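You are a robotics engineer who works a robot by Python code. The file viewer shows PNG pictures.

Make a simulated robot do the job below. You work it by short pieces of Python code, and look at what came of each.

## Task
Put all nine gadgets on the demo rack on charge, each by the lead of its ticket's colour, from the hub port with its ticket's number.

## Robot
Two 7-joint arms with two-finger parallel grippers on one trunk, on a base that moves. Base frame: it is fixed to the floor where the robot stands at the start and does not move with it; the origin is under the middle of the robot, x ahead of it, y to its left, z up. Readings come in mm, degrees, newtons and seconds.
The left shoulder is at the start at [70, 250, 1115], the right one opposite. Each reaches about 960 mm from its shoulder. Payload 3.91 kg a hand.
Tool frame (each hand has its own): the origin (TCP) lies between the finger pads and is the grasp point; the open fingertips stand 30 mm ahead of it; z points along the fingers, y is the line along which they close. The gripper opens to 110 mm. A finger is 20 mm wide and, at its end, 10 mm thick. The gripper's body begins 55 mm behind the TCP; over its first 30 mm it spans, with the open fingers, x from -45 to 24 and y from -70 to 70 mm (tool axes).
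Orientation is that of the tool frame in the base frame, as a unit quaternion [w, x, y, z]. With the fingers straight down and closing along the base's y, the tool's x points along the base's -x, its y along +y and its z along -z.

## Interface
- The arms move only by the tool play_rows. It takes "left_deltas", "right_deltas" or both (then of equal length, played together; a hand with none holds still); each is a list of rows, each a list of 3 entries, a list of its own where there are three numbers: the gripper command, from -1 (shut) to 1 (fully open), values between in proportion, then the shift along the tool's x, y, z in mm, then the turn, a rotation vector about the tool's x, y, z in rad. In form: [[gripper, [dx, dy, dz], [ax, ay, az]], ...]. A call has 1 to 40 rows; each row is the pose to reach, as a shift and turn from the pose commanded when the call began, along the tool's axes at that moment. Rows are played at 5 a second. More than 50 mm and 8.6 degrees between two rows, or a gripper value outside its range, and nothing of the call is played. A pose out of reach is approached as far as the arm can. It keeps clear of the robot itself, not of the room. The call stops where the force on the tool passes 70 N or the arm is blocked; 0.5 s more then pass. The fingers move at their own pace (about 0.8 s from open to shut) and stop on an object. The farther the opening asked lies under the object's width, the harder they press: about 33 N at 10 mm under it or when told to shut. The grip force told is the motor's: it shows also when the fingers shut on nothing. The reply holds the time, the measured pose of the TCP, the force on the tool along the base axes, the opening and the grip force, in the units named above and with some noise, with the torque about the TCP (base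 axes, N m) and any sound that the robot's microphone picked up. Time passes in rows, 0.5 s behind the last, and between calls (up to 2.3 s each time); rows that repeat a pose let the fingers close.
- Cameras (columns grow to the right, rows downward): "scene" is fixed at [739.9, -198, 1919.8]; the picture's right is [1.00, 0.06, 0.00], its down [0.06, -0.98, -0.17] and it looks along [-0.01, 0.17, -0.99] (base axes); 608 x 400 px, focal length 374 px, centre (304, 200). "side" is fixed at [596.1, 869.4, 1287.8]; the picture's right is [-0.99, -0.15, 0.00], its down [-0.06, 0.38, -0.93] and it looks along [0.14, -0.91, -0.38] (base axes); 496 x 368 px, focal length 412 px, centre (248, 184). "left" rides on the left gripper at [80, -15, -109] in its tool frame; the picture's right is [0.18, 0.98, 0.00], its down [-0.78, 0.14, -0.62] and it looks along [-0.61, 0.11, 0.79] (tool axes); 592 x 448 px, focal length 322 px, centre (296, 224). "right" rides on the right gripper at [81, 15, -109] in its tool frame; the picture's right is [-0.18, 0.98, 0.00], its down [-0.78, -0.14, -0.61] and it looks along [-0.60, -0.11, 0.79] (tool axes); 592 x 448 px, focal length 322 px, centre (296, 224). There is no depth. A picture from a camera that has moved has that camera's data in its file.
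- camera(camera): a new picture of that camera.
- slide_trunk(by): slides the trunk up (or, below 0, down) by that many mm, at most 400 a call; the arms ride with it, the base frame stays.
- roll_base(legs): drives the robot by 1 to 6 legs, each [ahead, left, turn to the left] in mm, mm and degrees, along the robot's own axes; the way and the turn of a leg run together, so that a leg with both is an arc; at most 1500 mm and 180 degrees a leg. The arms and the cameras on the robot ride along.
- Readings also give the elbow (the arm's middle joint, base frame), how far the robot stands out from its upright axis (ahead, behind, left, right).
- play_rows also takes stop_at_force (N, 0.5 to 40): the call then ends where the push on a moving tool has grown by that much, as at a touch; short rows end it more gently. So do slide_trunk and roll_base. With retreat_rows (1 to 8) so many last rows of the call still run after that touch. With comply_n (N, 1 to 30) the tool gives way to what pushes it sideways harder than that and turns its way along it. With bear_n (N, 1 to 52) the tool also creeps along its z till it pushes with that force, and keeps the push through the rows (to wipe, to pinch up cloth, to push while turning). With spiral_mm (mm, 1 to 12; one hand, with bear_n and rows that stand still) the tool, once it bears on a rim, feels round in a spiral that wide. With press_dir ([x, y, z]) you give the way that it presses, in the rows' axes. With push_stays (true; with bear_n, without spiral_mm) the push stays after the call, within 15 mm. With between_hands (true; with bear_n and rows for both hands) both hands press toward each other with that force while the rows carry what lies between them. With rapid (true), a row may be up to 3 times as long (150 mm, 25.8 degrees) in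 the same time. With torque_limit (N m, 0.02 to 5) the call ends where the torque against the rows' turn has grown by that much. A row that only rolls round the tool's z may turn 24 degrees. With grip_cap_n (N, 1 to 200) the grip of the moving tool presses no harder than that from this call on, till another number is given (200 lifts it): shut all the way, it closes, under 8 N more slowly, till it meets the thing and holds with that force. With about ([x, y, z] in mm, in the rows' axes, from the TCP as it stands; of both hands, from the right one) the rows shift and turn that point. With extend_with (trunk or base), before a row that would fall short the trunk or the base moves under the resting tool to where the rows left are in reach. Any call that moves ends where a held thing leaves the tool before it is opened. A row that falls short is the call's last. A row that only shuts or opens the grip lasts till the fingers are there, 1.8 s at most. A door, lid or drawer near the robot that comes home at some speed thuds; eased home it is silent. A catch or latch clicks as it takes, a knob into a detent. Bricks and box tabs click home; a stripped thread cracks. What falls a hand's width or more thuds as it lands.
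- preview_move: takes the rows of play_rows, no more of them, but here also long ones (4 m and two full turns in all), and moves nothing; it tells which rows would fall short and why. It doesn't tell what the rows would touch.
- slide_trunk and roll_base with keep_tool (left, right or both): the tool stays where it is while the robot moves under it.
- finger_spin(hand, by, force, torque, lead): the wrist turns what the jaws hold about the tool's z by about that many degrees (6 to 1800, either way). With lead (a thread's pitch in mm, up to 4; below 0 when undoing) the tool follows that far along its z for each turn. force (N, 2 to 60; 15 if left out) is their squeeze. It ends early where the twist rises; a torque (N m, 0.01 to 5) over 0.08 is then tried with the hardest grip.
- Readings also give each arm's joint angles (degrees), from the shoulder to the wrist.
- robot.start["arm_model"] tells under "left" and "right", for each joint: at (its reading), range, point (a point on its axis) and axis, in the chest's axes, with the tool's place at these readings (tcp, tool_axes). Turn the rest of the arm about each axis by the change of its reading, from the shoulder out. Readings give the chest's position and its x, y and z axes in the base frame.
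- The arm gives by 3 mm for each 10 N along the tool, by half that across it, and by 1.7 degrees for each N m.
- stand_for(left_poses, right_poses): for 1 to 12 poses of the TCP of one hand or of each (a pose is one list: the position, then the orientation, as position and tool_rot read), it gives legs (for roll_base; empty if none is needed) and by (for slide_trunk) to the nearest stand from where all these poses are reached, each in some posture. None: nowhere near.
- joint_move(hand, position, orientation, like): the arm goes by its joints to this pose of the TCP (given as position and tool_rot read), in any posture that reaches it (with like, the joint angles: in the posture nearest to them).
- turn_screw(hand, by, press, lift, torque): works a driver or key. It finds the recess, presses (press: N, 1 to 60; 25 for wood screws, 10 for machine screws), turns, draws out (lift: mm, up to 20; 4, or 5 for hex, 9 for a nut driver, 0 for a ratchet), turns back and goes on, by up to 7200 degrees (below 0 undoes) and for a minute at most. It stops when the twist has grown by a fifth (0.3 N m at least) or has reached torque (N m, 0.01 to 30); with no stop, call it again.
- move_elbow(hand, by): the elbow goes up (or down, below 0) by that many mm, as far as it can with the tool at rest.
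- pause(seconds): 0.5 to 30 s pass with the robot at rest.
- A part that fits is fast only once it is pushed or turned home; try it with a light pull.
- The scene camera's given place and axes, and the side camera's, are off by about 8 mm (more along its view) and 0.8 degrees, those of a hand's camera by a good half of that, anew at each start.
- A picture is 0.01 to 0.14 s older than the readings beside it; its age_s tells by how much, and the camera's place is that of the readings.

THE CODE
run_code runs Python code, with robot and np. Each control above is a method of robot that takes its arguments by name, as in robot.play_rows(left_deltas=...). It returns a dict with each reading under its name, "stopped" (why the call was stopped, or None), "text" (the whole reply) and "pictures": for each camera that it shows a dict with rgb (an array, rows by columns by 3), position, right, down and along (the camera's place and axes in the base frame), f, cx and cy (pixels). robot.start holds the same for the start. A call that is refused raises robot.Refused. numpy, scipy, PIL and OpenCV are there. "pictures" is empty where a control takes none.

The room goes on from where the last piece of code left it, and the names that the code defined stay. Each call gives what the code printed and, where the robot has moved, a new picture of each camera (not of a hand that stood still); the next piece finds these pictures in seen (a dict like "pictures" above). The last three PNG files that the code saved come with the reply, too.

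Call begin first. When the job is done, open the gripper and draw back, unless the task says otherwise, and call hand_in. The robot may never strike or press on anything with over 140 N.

Request:
begin()

```text
The code runs in /workdir/runs/start0.
time: 0.0
left_position: [591.3, 292.0, 1156.0]
left_tool_rot: [-0.001, 0.0, 1.0, 0.0]
left_force: [-0.1, 0.6, -0.7]
left_torque: [0.04, 0.0, -0.01]
left_opening: 110.3
left_grip_force: 0.0
left_joint angles: [103.3, 46.6, -73.8, 91.0, -79.6, 115.2, -131.9]
left_elbow: [349.4, 525.9, 1188.2]
right_position: [443.3, -233.1, 1131.8]
right_tool_rot: [0.0, 0.0, 1.0, -0.001]
right_force: [-0.1, -1.0, -0.2]
right_torque: [-0.01, -0.02, 0.02]
right_opening: 109.8
right_grip_force: 0.0
right_joint angles: [97.8, 50.6, -63.4, 119.3, -68.3, 115.2, -105.2]
right_elbow: [335.6, -551.9, 1157.4]
trunk travel left (down, up): [-550.0, 390.0]
robot x, y, heading: [-2.2, -0.7, 0.0]
stands out: [649.0, 290.0, 609.0, 627.0]
chest position: [4.0, 0.6, 1114.2]
chest axes: [[1.0, 0.0, -0.0038], [0.0, 1.0, -0.0001], [0.0038, 0.0001, 1.0]]
at 0 s; pictures: scene, right, left, side
```

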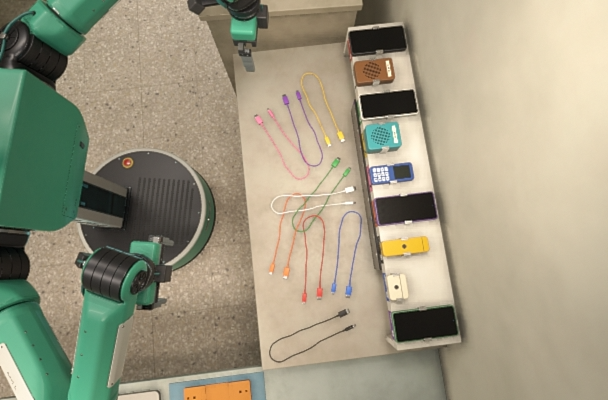

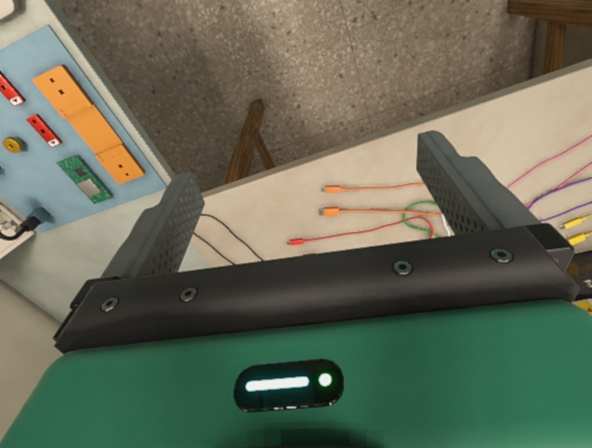

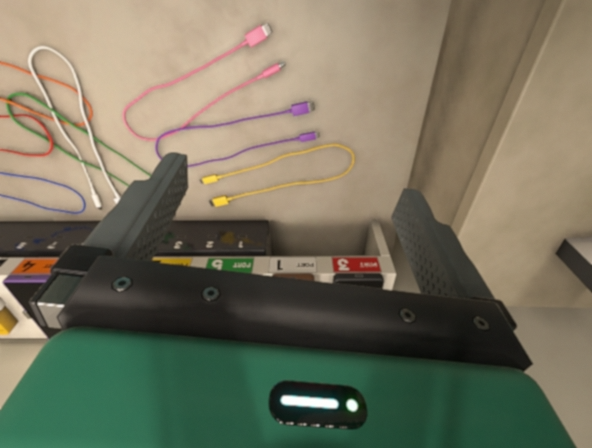

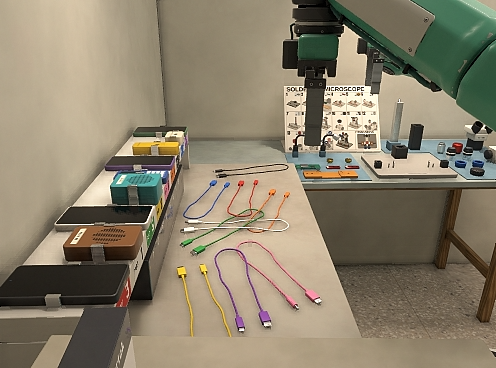

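```python
import os, json, time
from PIL import Image
import cv2
print(os.getcwd())
print({k:v for k,v in robot.start.items() if k not in('pictures','text')})
for k,p in robot.start['pictures'].items():
    print(k,{a:b for a,b in p.items() if a!='rgb'})
def save(img,name,scale=2,box=None):
    if isinstance(img,dict): img=img['rgb']
    im=Image.fromarray(np.asarray(img).astype(np.uint8))
    if box: im=im.crop(box)
    im=im.resize((int(im.width*scale),int(im.height*scale)),Image.LANCZOS)
    im.save(name)
P=robot.start['pictures']
save(P['scene'],'a.png',3.5,(220,10,480,380))
save(P['side'],'b.png',3,(0,100,380,368))
```

```text
/workdir/runs/start0
{'stopped': None, 'time': 0.0, 'left_position': [591.3, 292.0, 1156.0], 'left_tool_rot': [-0.001, 0.0, 1.0, 0.0], 'left_force': [-0.1, 0.6, -0.7], 'left_torque': [0.04, 0.0, -0.01], 'left_opening': 110.3, 'left_grip_force': 0.0, 'left_joint angles': [103.3, 46.6, -73.8, 91.0, -79.6, 115.2, -131.9], 'left_elbow': [349.4, 525.9, 1188.2], 'right_position': [443.3, -233.1, 1131.8], 'right_tool_rot': [0.0, 0.0, 1.0, -0.001], 'right_force': [-0.1, -1.0, -0.2], 'right_torque': [-0.01, -0.02, 0.02], 'right_opening': 109.8, 'right_grip_force': 0.0, 'right_joint angles': [97.8, 50.6, -63.4, 119.3, -68.3, 115.2, -105.2], 'right_elbow': [335.6, -551.9, 1157.4], 'trunk travel left (down, up)': [-550.0, 390.0], 'robot x, y, heading': [-2.2, -0.7, 0.0], 'stands out': [649.0, 290.0, 609.0, 627.0], 'chest position': [4.0, 0.6, 1114.2], 'chest axes': [[1.0, 0.0, -0.0038], [0.0, 1.0, -0.0001], [0.0038, 0.0001, 1.0]], 'arm_model': {'left': {'at': [103.26, 46.59, -73.83, 91.03, -79.59, 115.24, -131.89], 'range': [[-66.0, 170.0], [-23.0, 147.0], [-147.0, 147.0], [2.0, 144.0], [-164.0, 164.0], [-115.0, 115.0], [-172.0, 172.0]], 'point': [[65.8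, 174.3, 0.6], [65.8, 249.9, 0.6], [146.0, 337.1, 19.8], [345.4, 527.3, 73.3], [430.2, 461.9, 127.6], [581.5, 292.6, 235.9], [581.9, 292.6, 180.9]], 'axis': [[0.0, -1.0, -0.0001], [-0.233, -0.0001, 0.9725], [-0.6683, -0.7265, -0.1601], [0.4205, -0.1913, -0.8869], [-0.6015, 0.6731, -0.4304], [0.7441, 0.6681, 0.0049], [-0.0065, 0.0, 1.0]], 'slides': [False, False, False, False, False, False, False], 'tcp': [582.7, 292.6, 45.9], 'tool_axes': [[-1.0, -0.0004, -0.0065], [-0.0004, 1.0, 0.0], [0.0065, 0.0, -1.0]]}, 'right': {'at': [97.75, 50.58, -63.44, 119.3, -68.3, 115.16, -105.24], 'range': [[-66.0, 170.0], [-23.0, 147.0], [-147.0, 147.0], [2.0, 144.0], [-164.0, 164.0], [-115.0, 115.0], [-172.0, 172.0]], 'point': [[65.8, -174.5, 0.6], [65.8, -250.1, 0.6], [141.2, -342.8, 11.1], [329.8, -547.7, 46.5], [374.6, -452.2, 103.9], [433.8, -232.5, 211.2], [434.1, -232.5, 156.2]], 'axis': [[0.0, -1.0, -0.0001], [0.1387, 0.0001, -0.9903], [0.6289, -0.7725, 0.088], [-0.4661, -0.284, 0.8379], [0.235, 0.8733, 0.4268], [-0.9648, 0.2628, -0.0065], [0.0067, 0.0, -1.0]], 'slides': [False, False, False, False, False, False, False], 'tcp': [435.0, -232.5, 21.3], 'tool_axes': [[-1.0, 0.0, -0.0067], [0.0, 1.0, 0.0], [0.0067, 0.0, -1.0]]}}}
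scene {'position': array([ 739.9, -198. , 1919.8]), 'right': array([0.9981, 0.0618, 0.    ]), 'down': array([ 0.061 , -0.9842, -0.1661]), 'along': array([-0.0103,  0.1658, -0.9861]), 'f': 374.4, 'cx': 304.0, 'cy': 200.0, 'age_s': 0.091}
right {'position': array([ 362.2, -219.4, 1241.8]), 'right': array([ 0.1768,  0.9843, -0.0014]), 'down': array([ 0.7764, -0.1387,  0.6148]), 'along': array([ 0.6049, -0.1098, -0.7887]), 'f': 322.0, 'cx': 296.0, 'cy': 224.0, 'age_s': 0.092}
left {'position': array([ 510.8,  278.5, 1264.6]), 'right': array([-1.787e-01,  9.839e-01,  4.000e-04]), 'down': array([0.7759, 0.1407, 0.615 ]), 'along': array([ 0.6051,  0.1103, -0.7886]), 'f': 322.0, 'cx': 296.0, 'cy': 224.0, 'age_s': 0.099}
side {'position': array([ 596.1,  869.4, 1287.8]), 'right': array([-0.9883, -0.1528,  0.    ]), 'down': array([-0.0581,  0.3755, -0.925 ]), 'along': array([ 0.1414, -0.9141, -0.38  ]), 'f': 412.1, 'cx': 248.0, 'cy': 184.0, 'age_s': 0.084}
at 0 s; pictures: a.png, b.png
```

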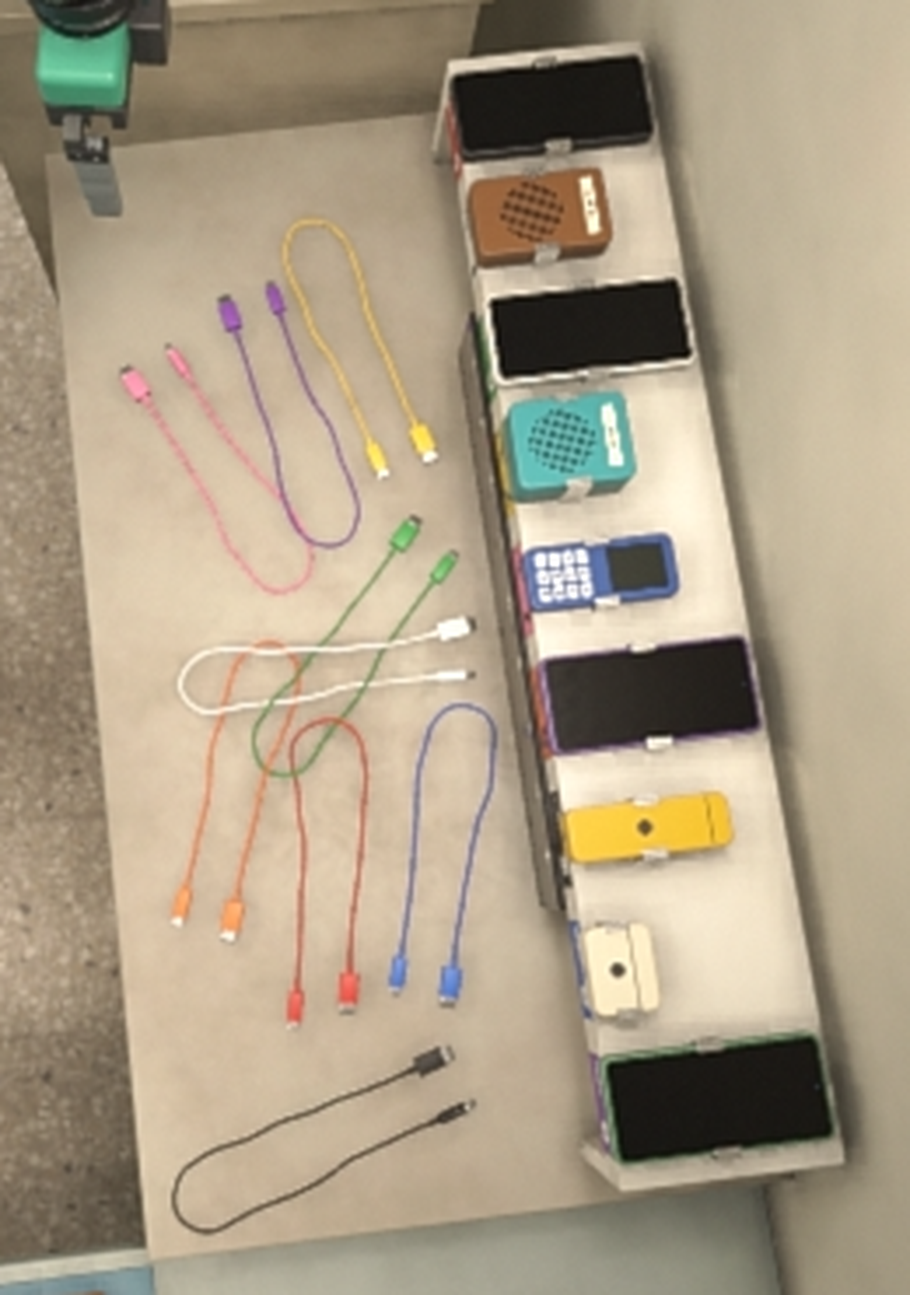

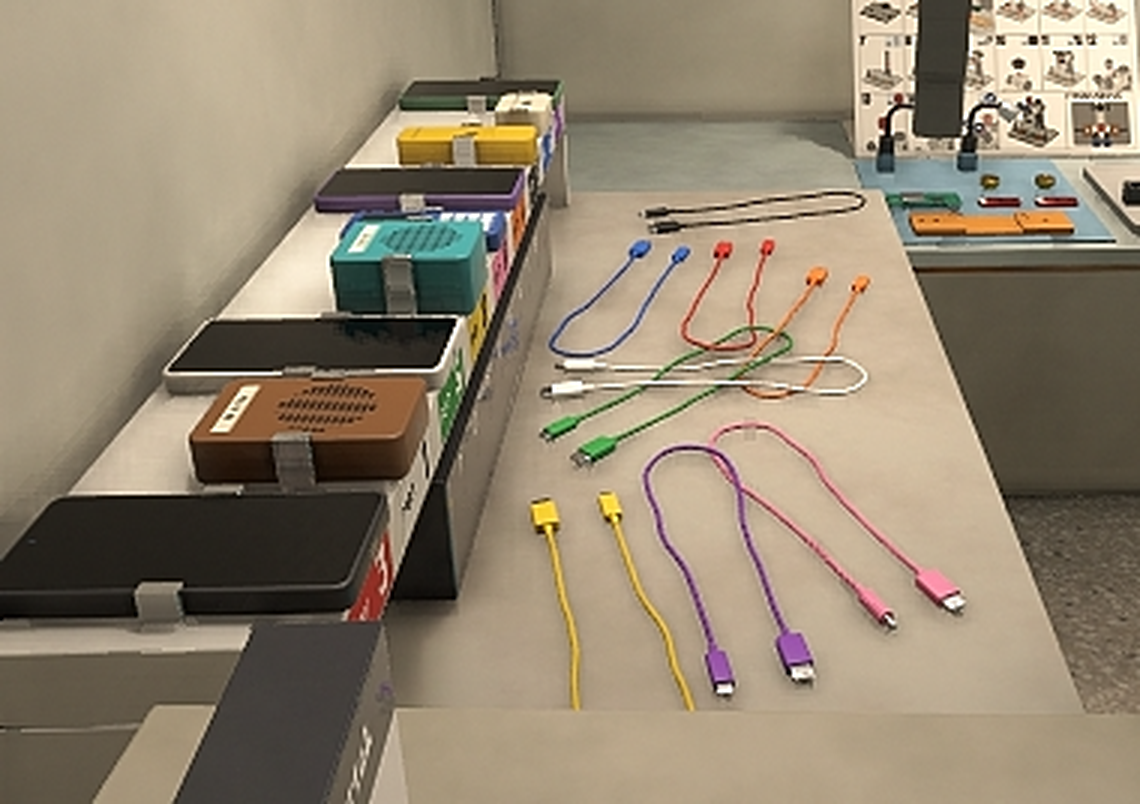

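```python
from scipy.spatial.transform import Rotation as Rot
from scipy.optimize import least_squares
np.set_printoptions(precision=2,suppress=True,linewidth=160)
def ray(p,u,v):
    d=np.array(p['along'])+np.array(p['right'])*(u-p['cx'])/p['f']+np.array(p['down'])*(v-p['cy'])/p['f']
    return np.array(p['position'],float),d/np.linalg.norm(d)
def tri(obs):
    A=np.zeros((3,3));b=np.zeros(3);L=[]
    for p,u,v in obs:
        o,d=ray(p,u,v);M=np.eye(3)-np.outer(d,d);A+=M;b+=M@o;L.append((M,o))
    x=np.linalg.solve(A,b)
    return x,[round(float(np.linalg.norm(M@(x-o))),1) for M,o in L]
def proj(p,X):
    d=np.asarray(X,float)-p['position'];z=d@p['along']
    return np.stack([p['cx']+p['f']*(d@p['right'])/z,p['cy']+p['f']*(d@p['down'])/z],-1)
def onz(p,u,v,z):
    o,d=ray(p,u,v);return o+d*(z-o[2])/d[2]
def S(u,v): return (P['scene'],220+u/3.5,10+v/3.5)
def D(u,v): return (P['side'],u/3,100+v/3)
pts={'yA':(S(422,440),D(543,515)),'yC':(S(376,458),D(609,505)),'puA':(S(230,315),D(794,648)),'puC':(S(276,299),D(719,665)),
'piA':(S(135,385),D(937,585)),'piC':(S(178,362),D(875,603)),'gA':(S(404,535),D(597,449)),'gC':(S(444,568),D(561,427)),
'wA':(S(454,628),D(567,388)),'wC':(S(452,675),D(578,365)),'bA':(S(450,981),D(639,248)),'bC':(S(398,971),D(680,255)),
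'rA':(S(349,990),D(722,249)),'rC':(S(295,1005),D(767,246)),'oA':(S(231,916),D(817,275)),'oC':(S(182,902),D(860,284)),
'kA':(S(430,1061),D(667,226)),'kC':(S(454,1112),D(656,212)),'spk':(S(531,210),D(328,403)),'teal':(S(562,438),D(428,237))}
for k,o in pts.items(): print(k,*tri(o))
print(tri([(P['left'],221,201),S(422,440),D(543,515)]))
print(tri([(P['right'],329,211),S(231,916),D(817,275)]))
save(P['left'],'a.png',3,(0,160,420,320))
```

```text
yA [832.47 198.24 809.54] [3.7, 3.7]
yC [792.38 179.09 808.97] [3.4, 3.4]
puA [652.87 303.85 809.93] [1.8, 1.8]
puC [693.12 322.53 808.34] [1.8, 1.8]
piA [572.79 232.61 809.32] [1.6, 1.6]
piC [609.48 256.42 809.82] [1.6, 1.6]
gA [819.86 110.4  809.06] [2.8, 2.8]
gC [855.73  83.06 808.51] [2.4, 2.4]
wA [866.35  29.63 812.29] [2.5, 2.5]
wC [867.62 -11.06 811.7 ] [3.8, 3.8]
bA [ 876.34 -266.52  813.12] [3.6, 3.6]
bC [ 833.14 -261.43  810.34] [3.3, 3.3]
rA [ 793.31 -279.13  812.32] [3.1, 3.1]
rC [ 749.42 -293.93  812.5 ] [2.8, 2.8]
oA [ 691.65 -225.66  813.25] [2.4, 2.4]
oC [ 649.72 -216.9   810.44] [2.2, 2.2]
kA [ 861.92 -331.19  813.39] [2.8, 2.8]
kC [ 882.76 -369.78  813.84] [2.5, 2.5]
spk [896.53 336.8  965.88] [3.7, 3.7]
teal [920.38 143.81 983.39] [1.3, 1.3]
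(array([832.54, 202.6 , 810.08]), [5.6, 6.4, 3.3])
(array([ 688.15, -224.44,  807.88]), [9.0, 1.8, 7.9])
at 0 s; pictures: a.png
```

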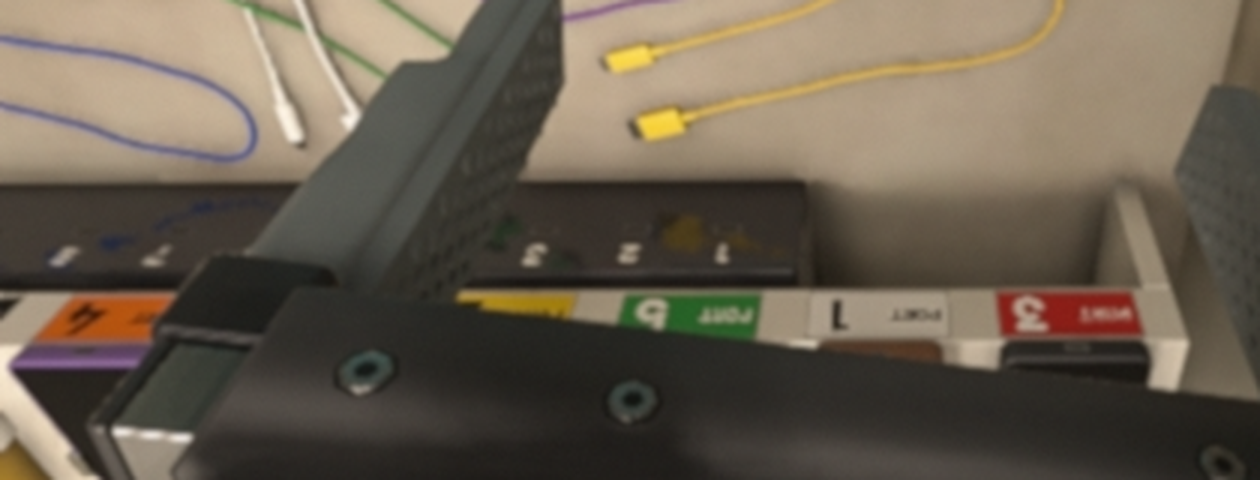

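```python
for uv in [(235,55),(262,370),(345,42),(388,339),(351,110),(376,269),(399,350),(461,342),(402,23)]:
    print(uv,onz(P['scene'],*uv,805))
r=robot.camera(camera='left')
print(r.keys()); print(r['text'])
def q2R(q): return Rot.from_quat([q[1],q[2],q[3],q[0]]).as_matrix()
def R2q(R):
    q=Rot.from_matrix(R).as_quat(); return [float(q[3]),float(q[0]),float(q[1]),float(q[2])]
def Rz(a): return Rot.from_euler('z',a,degrees=True).as_matrix()
def Ry(a): return Rot.from_euler('y',a,degrees=True).as_matrix()
def Rx(a): return Rot.from_euler('x',a,degrees=True).as_matrix()
DOWN=np.diag([-1.,1,-1])
def ori(yaw,pitch,top=False):
    # fingers lean toward heading 'yaw' by 'pitch' from straight down; top: camera on the upper side
    R=Rz(yaw)@Ry(-pitch)@DOWN
    return R@Rz(180) if top else R
ST=dict(robot.start)
def upd(r):
    for k,v in r.items():
        if k not in('pictures',): ST[k]=v
    return r
def pose(h): return np.array(ST[h+'_position'],float),q2R(ST[h+'_tool_rot'])
def preview(h,p,R):
    p0,R0=pose(h)
    row=[1,list(map(float,R0.T@(np.array(p)-p0))),list(map(float,Rot.from_matrix(R0.T@R).as_rotvec()))]
    return robot.preview_move(**{h+'_deltas':[row]})['text']
print(preview('left',[720,280,1040],ori(8,40)))
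print(preview('right',[790,-230,1040],ori(8,40)))
```

```text
(235, 55) [476.41 449.73 805.  ]
(262, 370) [ 640.58 -500.47  805.  ]
(345, 42) [829.06 517.5  805.  ]
(388, 339) [ 991.3  -395.61  805.  ]
(351, 110) [858.11 285.24 805.  ]
(376, 269) [ 951.39 -202.06  805.  ]
(399, 350) [1023.08 -423.4   805.  ]
(461, 342) [1198.29 -390.94  805.  ]
(402, 23) [1012.73  597.05  805.  ]
dict_keys(['stopped', 'text', 'taken', 'pictures'])
taken
every row is in reach
every row is in reach
at 0 s; pictures: scene, side
```

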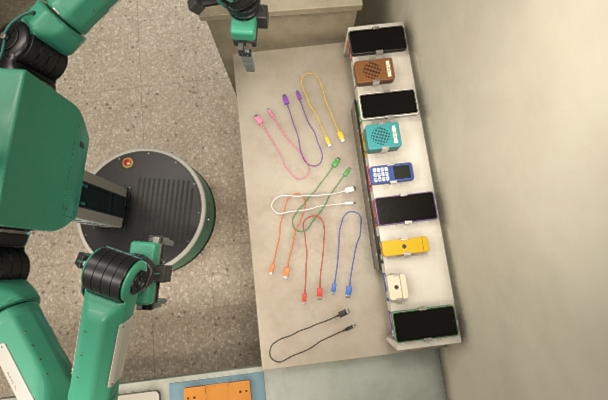

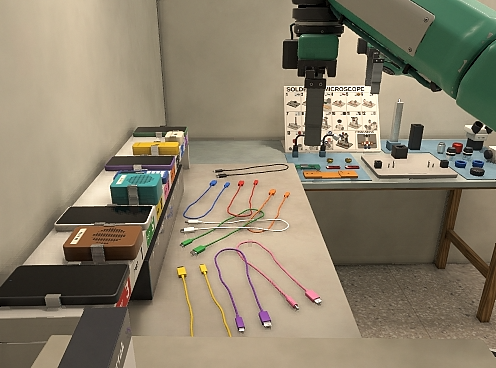

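```python
GRIP={'left':1.0,'right':1.0}
def g_of(mm): return float(np.clip(mm/55.-1,-1,1))
def mkrows(h,targets,step=40,astep=7,n=None,grip=None):
    p0,R0=pose(h); g=GRIP[h] if grip is None else grip
    rows=[];pa,Ra=p0,R0
    for (p,R) in targets:
        p=np.array(p,float); R=Ra if R is None else R
        rv=Rot.from_matrix(Ra.T@R).as_rotvec()
        k=n or max(1,int(np.ceil(max(np.linalg.norm(p-pa)/step,np.degrees(np.linalg.norm(rv))/astep))))
        for i in range(1,k+1):
            t=i/k; pi=pa+(p-pa)*t; Ri=Ra@Rot.from_rotvec(rv*t).as_matrix()
            rows.append((g,pi,Ri))
        pa,Ra=p,R
    return rows
def rel(rows,p0,R0): return [[float(g),list(map(float,R0.T@(p-p0))),list(map(float,Rot.from_matrix(R0.T@R).as_rotvec()))] for g,p,R in rows]
LAST={}
def play(rowsd,**kw):
    n=max(len(v) for v in rowsd.values())
    rowsd={h:v+[v[-1]]*(n-len(v)) for h,v in rowsd.items()}
    i=0
    while i<n:
        args={h+'_deltas':rel(v[i:i+40],*pose(h)) for h,v in rowsd.items()}
        r=upd(robot.play_rows(**args,**kw)); LAST['r']=r
        for h,v in rowsd.items(): GRIP[h]=v[min(i+39,n-1)][0]
        if r['stopped']: print('STOPPED:',r['stopped']); break
        i+=40
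    return r
def err(h,p,R):
    p0,R0=pose(h); return np.array(p)-p0,np.degrees(Rot.from_matrix(R@R0.T).as_rotvec())
def move(h,p,R=None,step=35,astep=6,grip=None,quiet=False,**kw):
    R=pose(h)[1] if R is None else R
    r=play({h:mkrows(h,[(p,R)],step,astep,grip=grip)},**kw)
    e=err(h,p,R)
    if not quiet or np.linalg.norm(e[0])>4: print(h,'at',pose(h)[0],'err',e[0],e[1],'F',ST[h+'_force'],'open',ST[h+'_opening'])
    return r
def move2(L,Rr,step=35,astep=6,**kw):
    r=play({'left':mkrows('left',[L],step,astep),'right':mkrows('right',[Rr],step,astep)},**kw)
    for h,t in(('left',L),('right',Rr)):
        e=err(h,*t);print(h,'at',pose(h)[0],'err',e[0],e[1],'F',ST[h+'_force'])
    return r
def cam(n): return robot.camera(camera=n)['pictures'][n]
def saveu(p,name,scale=2,box=None):
    im=Image.fromarray(p['rgb'].astype(np.uint8))
    if box: im=im.crop(box)
    im=im.resize((int(im.width*scale),int(im.height*scale)),Image.LANCZOS).rotate(180); im.save(name)
r=move2(([720,250,1050],ori(10.5,42)),([790,-230,1050],ori(10.5,42)))
print(r['text'])
V={}
V['L1']=cam('left');V['R1']=cam('right')
saveu(V['L1'],'a.png',2.5,(0,0,592,300));saveu(V['R1'],'b.png',2.5,(0,0,592,300))
```

```text
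left at [ 719.8  250.2 1051.5] err [ 0.2 -0.2 -1.5] [0.07 0.26 0.33] F [0.0, -0.7, -1.1]
right at [ 787.9 -229.8 1051.8] err [ 2.1 -0.2 -1.8] [0.17 0.02 0.12] F [0.2, 0.1, 0.2]
time: 3.4
left_position: [719.8, 250.2, 1051.5]
left_tool_rot: [0.359, -0.083, 0.929, 0.031]
left_force: [0.0, -0.7, -1.1]
left_torque: [0.01, 0.01, 0.0]
left_opening: 110.3
left_grip_force: 0.0
left_joint angles: [96.8, 45.3, -87.8, 100.3, -122.9, 78.5, -112.3]
left_elbow: [364.4, 521.1, 1153.1]
right_position: [787.9, -229.8, 1051.8]
right_tool_rot: [0.357, -0.085, 0.93, 0.031]
right_force: [0.2, 0.1, 0.2]
right_torque: [0.02, -0.02, -0.02]
right_opening: 109.8
right_grip_force: 0.1
right_joint angles: [91.3, 40.7, -80.3, 85.5, -114.5, 65.9, -142.6]
right_elbow: [383.8, -496.3, 1128.7]
left joints allow a turn about the tool's z of: [60.0, -320.0]
right joints allow a turn about the tool's z of: [350.0, -30.0]
trunk travel left (down, up): [-550.0, 390.0]
robot x, y, heading: [-2.2, -0.7, 0.0]
stands out: [826.0, 290.0, 594.0, 575.0]
chest position: [4.7, 1.2, 1118.2]
chest axes: [[1.0, 0.0, -0.0044], [0.0, 1.0, 0.0], [0.0044, 0.0, 1.0]]
at 3 s; pictures: scene, right, left, side, a.png, b.png
```

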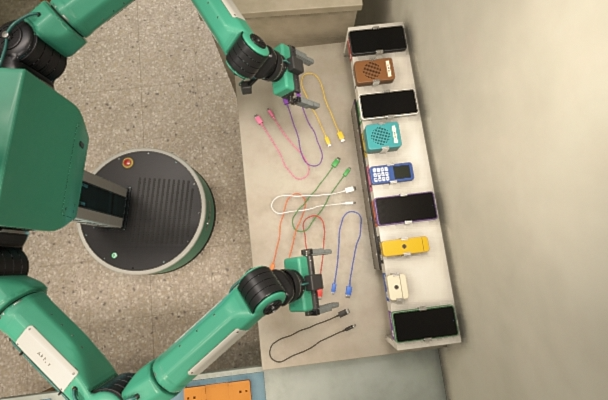

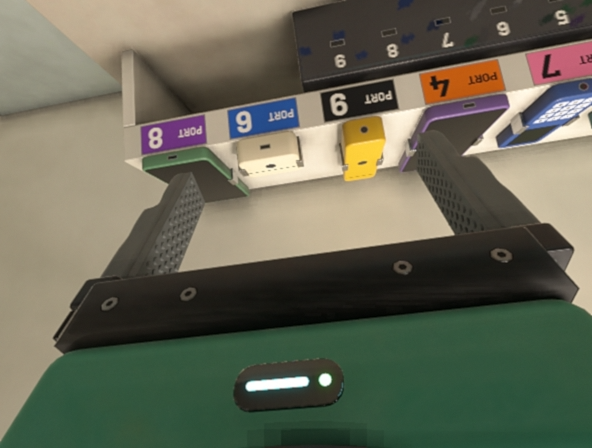

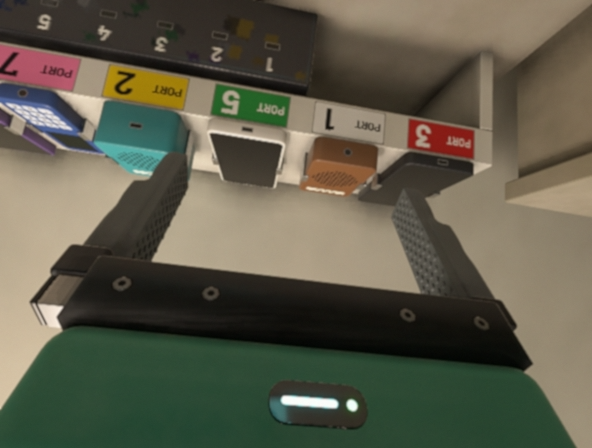

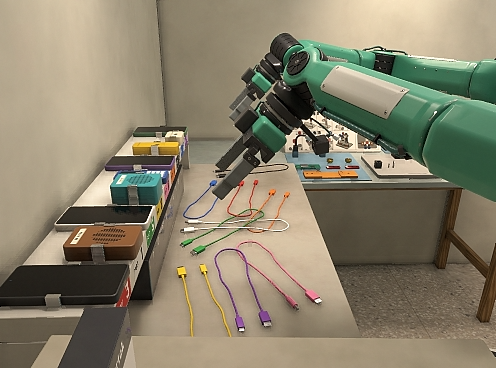

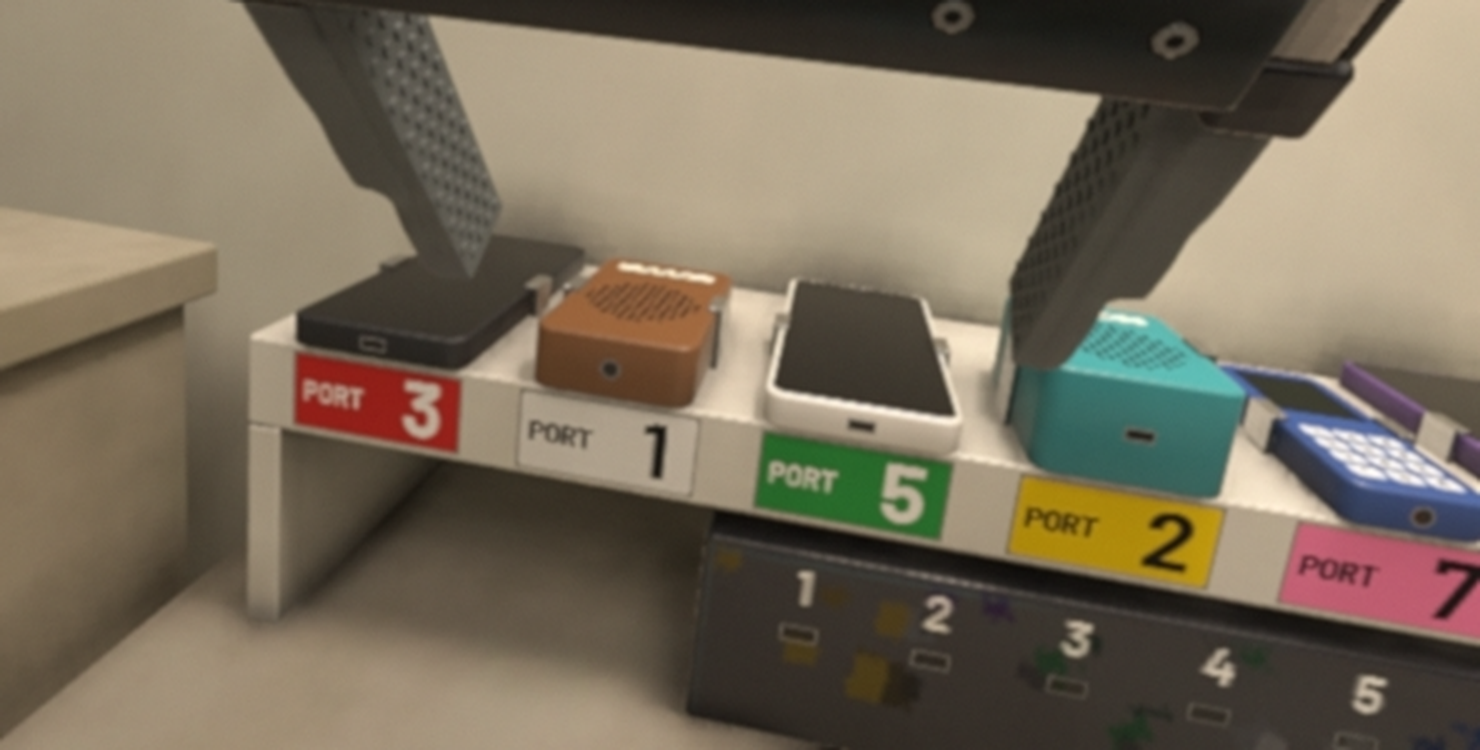

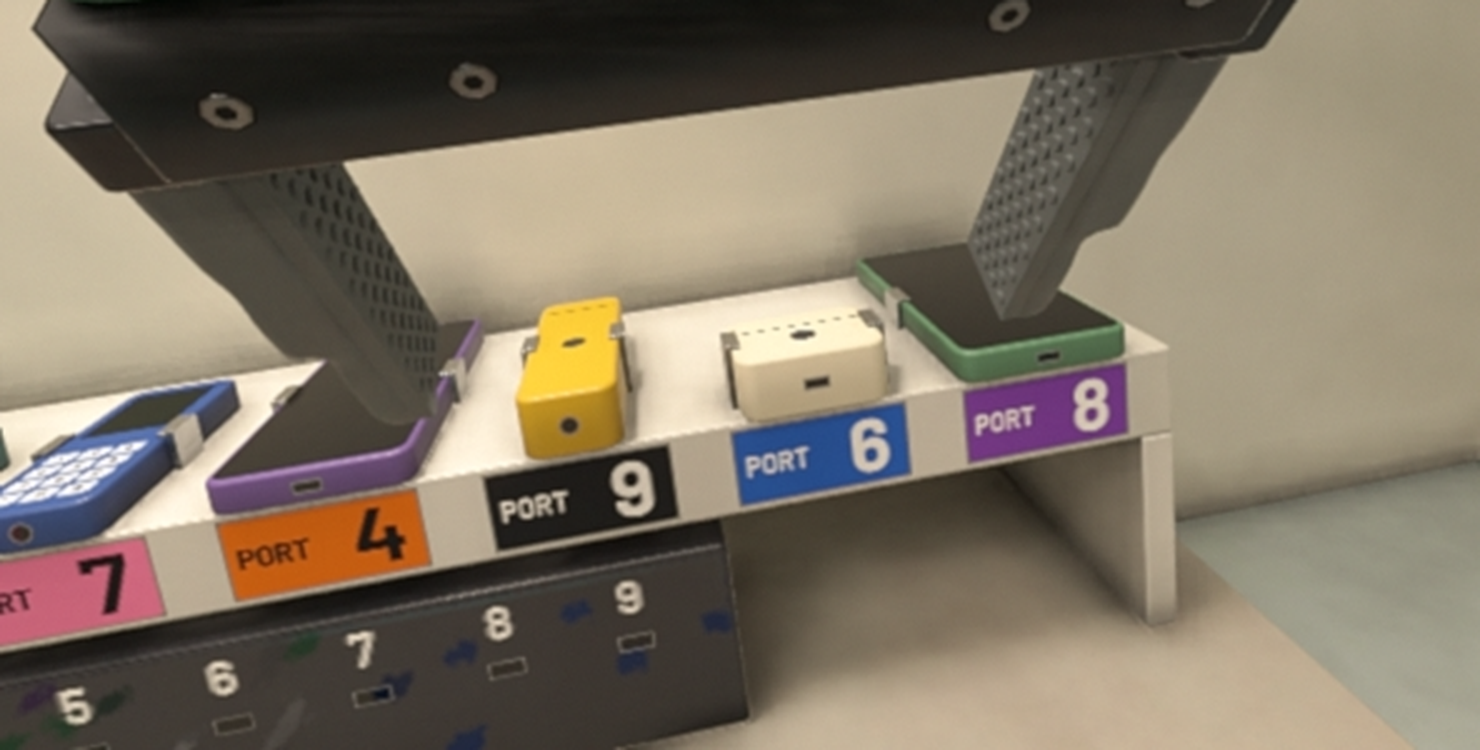

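```python
def U(k,u,v,s=2.5,W=592,H=300): return (V[k],W-u/s,H-v/s)
print('blue phone port',tri([U('L1',1422,517),U('R1',20,533)]))
print('digit5',tri([U('L1',1368,694),U('R1',74,706)]))
print('counter corner',tri([U('L1',216,245),(P['scene'],362,7)]))
print('spk',tri([U('L1',643,302),S(531,210),D(328,403)]))
print('rack TL',tri([U('L1',252,338),S(449,60)]))
print('rack TR',tri([U('R1',1166,345),S(622,1190)]))
print('leg L',tri([U('L1',250,620),S(433,162)]))
print('leg R',tri([U('R1',1175,622),S(584,1155)]))
print('hub BL',tri([U('L1',688,713),D(457,597)]))
r=move2(([520,250,1100],ori(0,20)),([520,-250,1100],ori(0,20)))
save(cam('scene'),'a.png',2)
```

```text
blue phone port (array([903.98,  50.41, 941.57]), [6.4, 6.4])
digit5 (array([904.53,  49.55, 870.15]), [7.3, 7.3])
counter corner (array([858.99, 531.5 , 960.37]), [2.1, 2.1])
spk (array([895.91, 338.28, 965.76]), [1.8, 3.9, 3.9])
rack TL (array([826.01, 476.91, 940.51]), [0.8, 0.8])
rack TR (array([ 989.86, -395.19,  928.18]), [3.7, 3.7])
leg L (array([824.32, 466.25, 815.86]), [5.4, 5.4])
leg R (array([ 992.85, -397.76,  789.25]), [3.8, 3.8])
hub BL (array([862.74, 289.05, 810.2 ]), [1.1, 1.1])
left at [ 519.8  249.2 1098.4] err [0.2 0.8 1.6] [-0.05 -0.19 -0.36] F [-0.5, -0.3, -0.3]
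right at [ 522.6 -252.8 1099.3] err [-2.6  2.8  0.7] [-0.25  0.04  0.07] F [0.1, 0.4, -0.4]
at 5 s; pictures: scene, right, left, side, a.png
```

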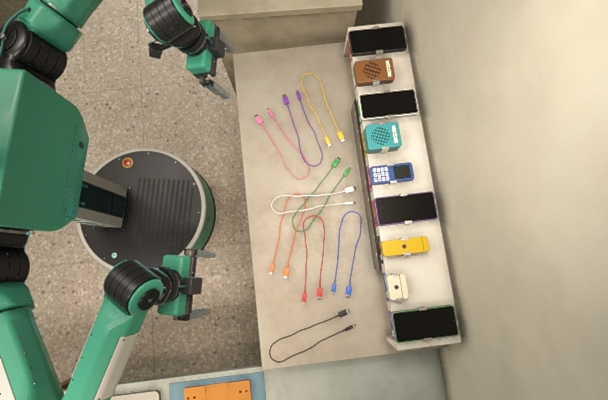

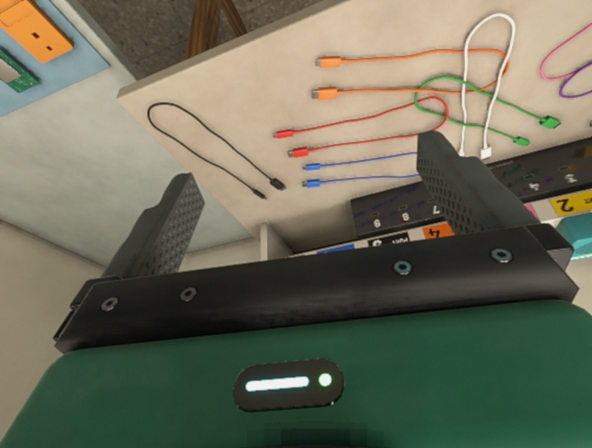

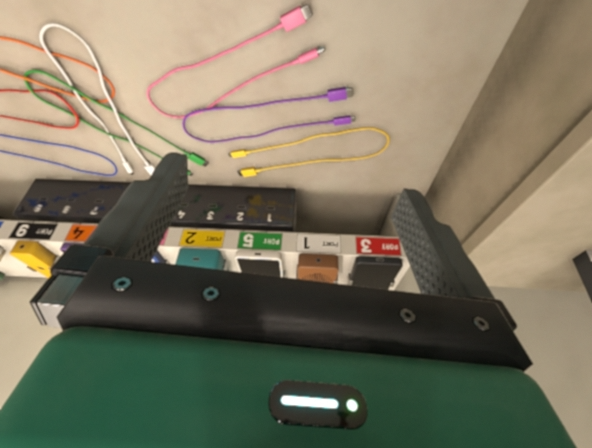

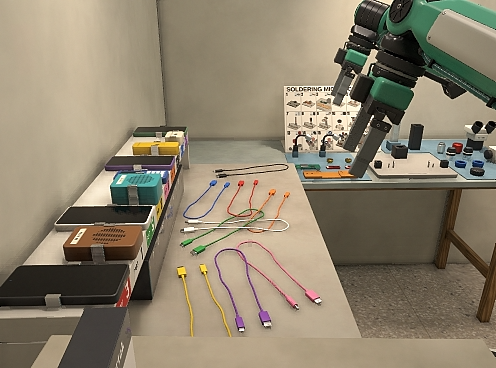

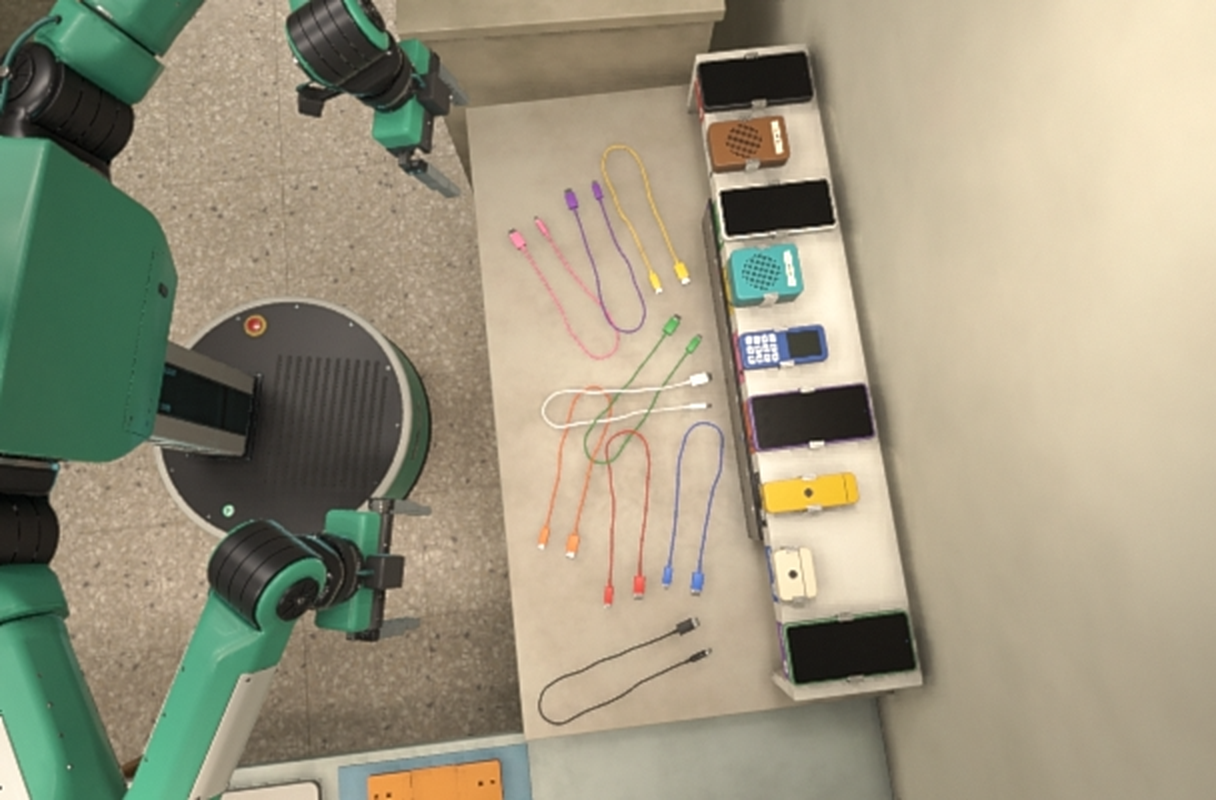

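```python
r=upd(robot.slide_trunk(by=130)); print(r['stopped'])
r=upd(robot.roll_base(legs=[[190,-82,0],[0,0,10.5]])); print(r['text'])
```

```text
None
time: 10.6
left_position: [657.8, 258.7, 1228.2]
left_tool_rot: [0.171, -0.092, 0.981, 0.017]
left_force: [-0.1, -0.3, -0.7]
left_torque: [0.01, 0.01, 0.0]
left_opening: 110.3
left_grip_force: 0.1
left_joint angles: [105.2, 56.1, -79.9, 120.9, -89.3, 96.7, -115.2]
left_elbow: [383.4, 537.1, 1305.7]
right_position: [749.8, -233.8, 1228.2]
right_tool_rot: [0.172, -0.09, 0.981, 0.018]
right_force: [0.0, -0.3, 0.4]
right_torque: [0.01, -0.02, -0.01]
right_opening: 109.8
right_grip_force: 0.2
right_joint angles: [102.6, 56.5, -77.2, 120.6, -90.2, 97.5, -116.3]
right_elbow: [590.3, -590.8, 1299.8]
trunk travel left (down, up): [-679.0, 261.0]
robot x, y, heading: [189.4, -82.2, 10.3]
stands out: [545.0, 290.0, 645.0, 648.0]
chest position: [194.0, -79.8, 1242.7]
chest axes: [[0.9835, 0.1809, -0.0033], [-0.1809, 0.9835, 0.0002], [0.0033, 0.0004, 1.0]]
at 11 s; pictures: scene, right, left, side
```

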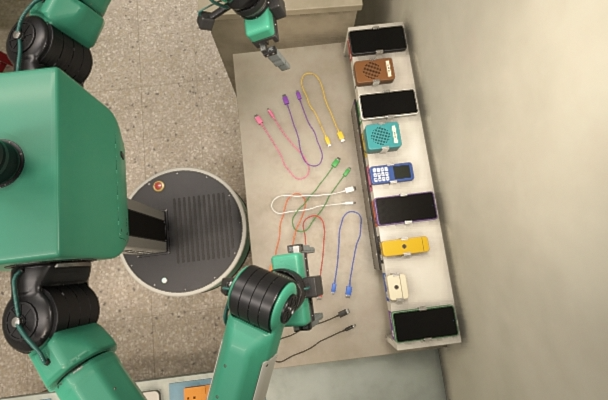

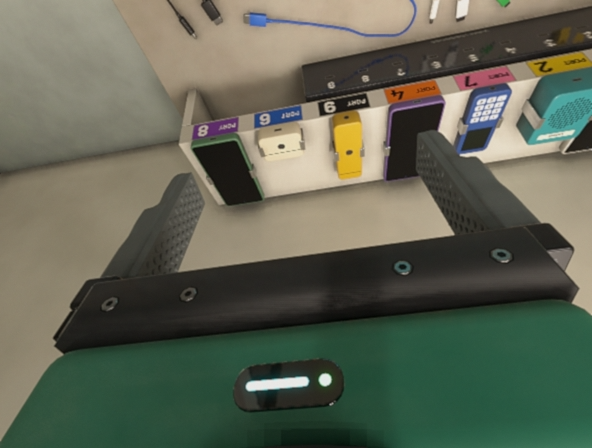

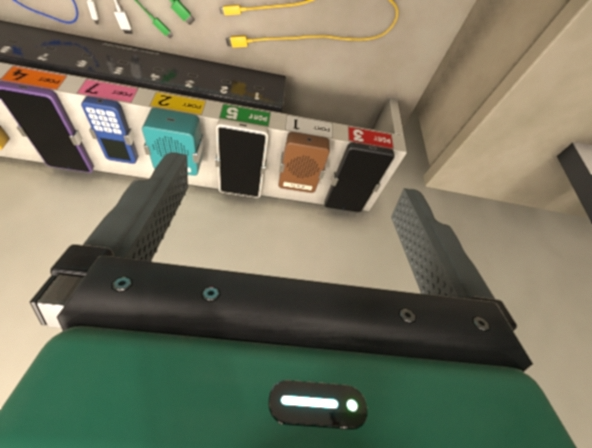

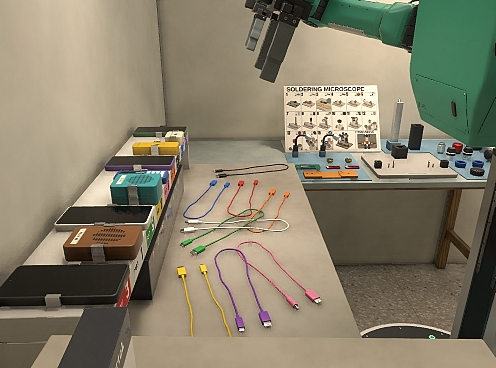

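```python
YAW=10.5;O=np.array([905.,47,0])
def W(a,b,z): return O+Rz(YAW)@np.array([a,b,z],float)
def Wi(p): return (np.asarray(p,float)-O)@Rz(YAW)
def oriw(yaw,pitch,top=False,roll=0): return ori(YAW+yaw,pitch,top)@Rz(roll)
def settle(t=0.5): return upd(robot.pause(seconds=t))
VIEWS=[]
def shot(h,tag=None):
    settle(); p=dict(cam(h)); p['hand']=h; p['tp'],p['tR']=pose(h); p['tag']=tag; p['open']=ST[h+'_opening']
    VIEWS.append(p); return p
def montage(ps,name,scale=1,cols=3,box=(0,0,592,300),rot=True):
    ims=[Image.fromarray(p['rgb'].astype(np.uint8)).crop(box) for p in ps]
    ims=[i.resize((int(i.width*scale),int(i.height*scale)),Image.LANCZOS) for i in ims]
    if rot: ims=[i.rotate(180) for i in ims]
    w,h=ims[0].size;M=Image.new('RGB',(w*cols,h*((len(ims)+cols-1)//cols)))
    for k,i in enumerate(ims): M.paste(i,(w*(k%cols),h*(k//cols)))
    M.save(name)
move('right',W(-250,-380,1150),oriw(0,25))
LV=[(-200,280,1020,0,42,0),(-100,340,990,0,45,0),(-100,230,975,0,48,0),(-100,130,965,0,48,0),(-100,30,965,0,48,0),(-100,-70,965,0,48,0),(-150,150,970,-30,48,0),(-150,60,1000,20,42,0),(-150,130,1020,0,40,-30)]
n0=len(VIEWS)
for a,b,z,y,pt,ro in LV:
    r=move('left',W(a,b,z),oriw(y,pt,roll=ro),quiet=True)
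    if r['stopped']: break
    shot('left'); print(ST['left_joint angles'],ST['left_elbow'])
montage(VIEWS[n0:],'a.png')
```

```text
right at [ 728.  -374.7 1150.4] err [ 0.44  2.5  -0.4 ] [ 0.09  0.18 -0.05] F [0.4, 0.4, -0.9] open 109.8
[80.2, 67.3, -94.6, 134.6, -143.6, 70.6, -101.8] [316.3, 563.7, 1212.7]
[76.8, 65.8, -93.4, 115.7, -144.4, 54.8, -110.6] [321.8, 561.8, 1204.9]
[74.8, 52.0, -94.3, 117.4, -154.6, 66.0, -98.0] [409.6, 522.1, 1174.4]
[74.0, 37.8, -94.9, 113.9, -156.4, 75.9, -91.9] [484.3, 460.3, 1151.2]
[74.1, 23.7, -94.2, 107.0, -155.6, 82.5, -89.2] [540.5, 381.6, 1138.0]
[75.6, 9.4, -96.5, 96.9, -153.6, 84.7, -84.9] [582.8, 290.3, 1142.7]
[81.8, 51.8, -105.2, 121.9, -151.6, 45.5, -112.6] [413.1, 520.8, 1201.7]
[81.8, 21.6, -97.4, 112.8, -140.7, 99.8, -68.7] [560.1, 374.7, 1189.9]
[78.7, 39.7, -90.5, 122.1, -141.4, 83.8, -64.3] [478.8, 470.1, 1184.0]
at 31 s; pictures: scene, right, left, side, a.png
```

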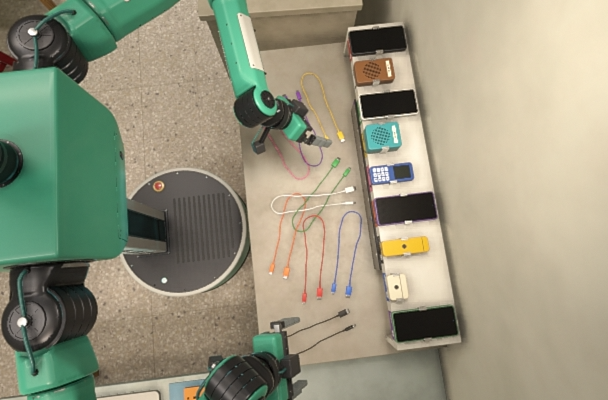

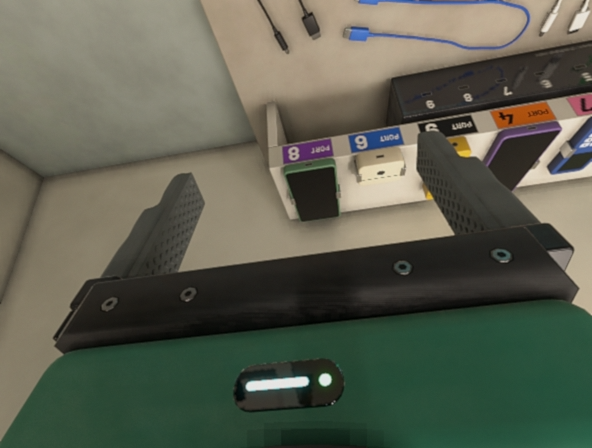

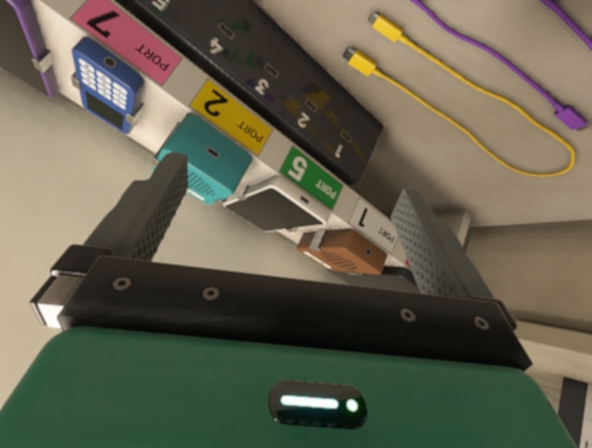

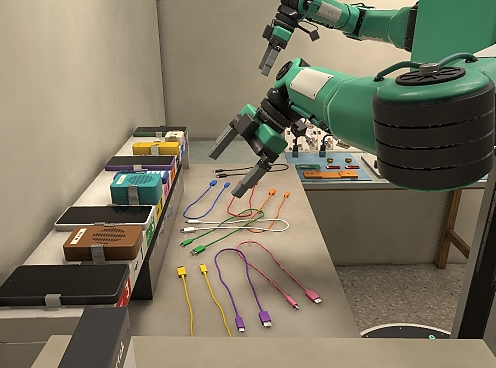

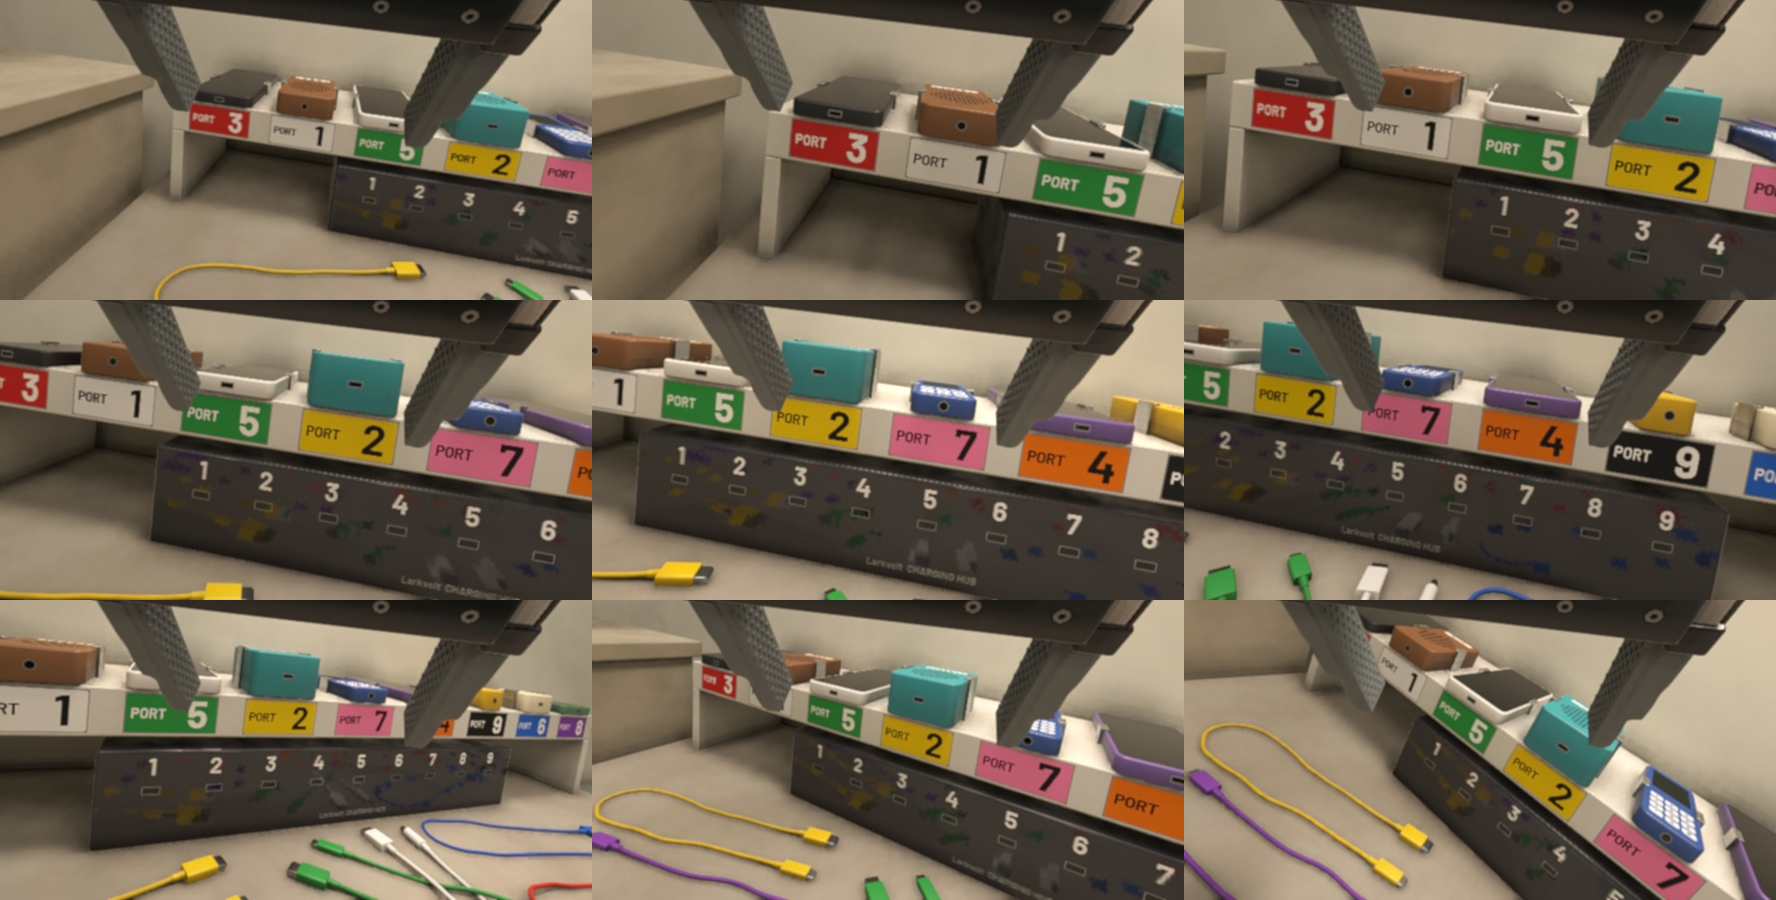

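```python
n0=len(VIEWS)
LV=[(-110,130,1010,0,25,0),(-110,130,1020,30,15,0),(-130,100,990,0,45,25),(-60,170,900,0,40,0),(-60,60,900,0,40,0),(-60,-50,900,0,40,0)]
for a,b,z,y,pt,ro in LV:
    r=move('left',W(a,b,z),oriw(y,pt,roll=ro),quiet=True)
    if r['stopped']: break
    shot('left')
move('left',W(-150,50,1000),oriw(0,35),quiet=True)
move('left',W(-250,330,1150),oriw(0,25))
montage(VIEWS[n0:],'a.png')
n0=len(VIEWS)
RV=[(-200,-280,1020,0,42,0),(-100,-340,990,0,45,0),(-100,-230,975,0,48,0),(-100,-130,965,0,48,0),(-100,-30,965,0,48,0),(-100,70,965,0,48,0),(-150,-150,970,30,48,0),(-150,-60,1000,-20,42,0),(-150,-130,1020,0,40,30),
(-110,-130,1010,0,25,0),(-110,-130,1020,-30,15,0),(-130,-100,990,0,45,-25),(-60,-170,900,0,40,0),(-60,-60,900,0,40,0),(-60,50,900,0,40,0)]
for a,b,z,y,pt,ro in RV:
    r=move('right',W(a,b,z),oriw(y,pt,roll=ro),quiet=True)
    if r['stopped']: break
    shot('right')
move('right',W(-150,-50,1000),oriw(0,35),quiet=True)
montage(VIEWS[n0:],'b.png')
```

```text
left at [ 599.3  327.5 1149.3] err [-0.25 -1.58  0.7 ] [-0.26 -0.22  0.1 ] F [0.0, -0.5, 0.6] open 110.3
right at [ 764.4  -39.6 1002.2] err [ 4.05  0.27 -2.2 ] [-0.2   0.12  0.01] F [0.6, 0.5, 0.8] open 109.8
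at 84 s; pictures: scene, right, left, side, a.png, b.png
```

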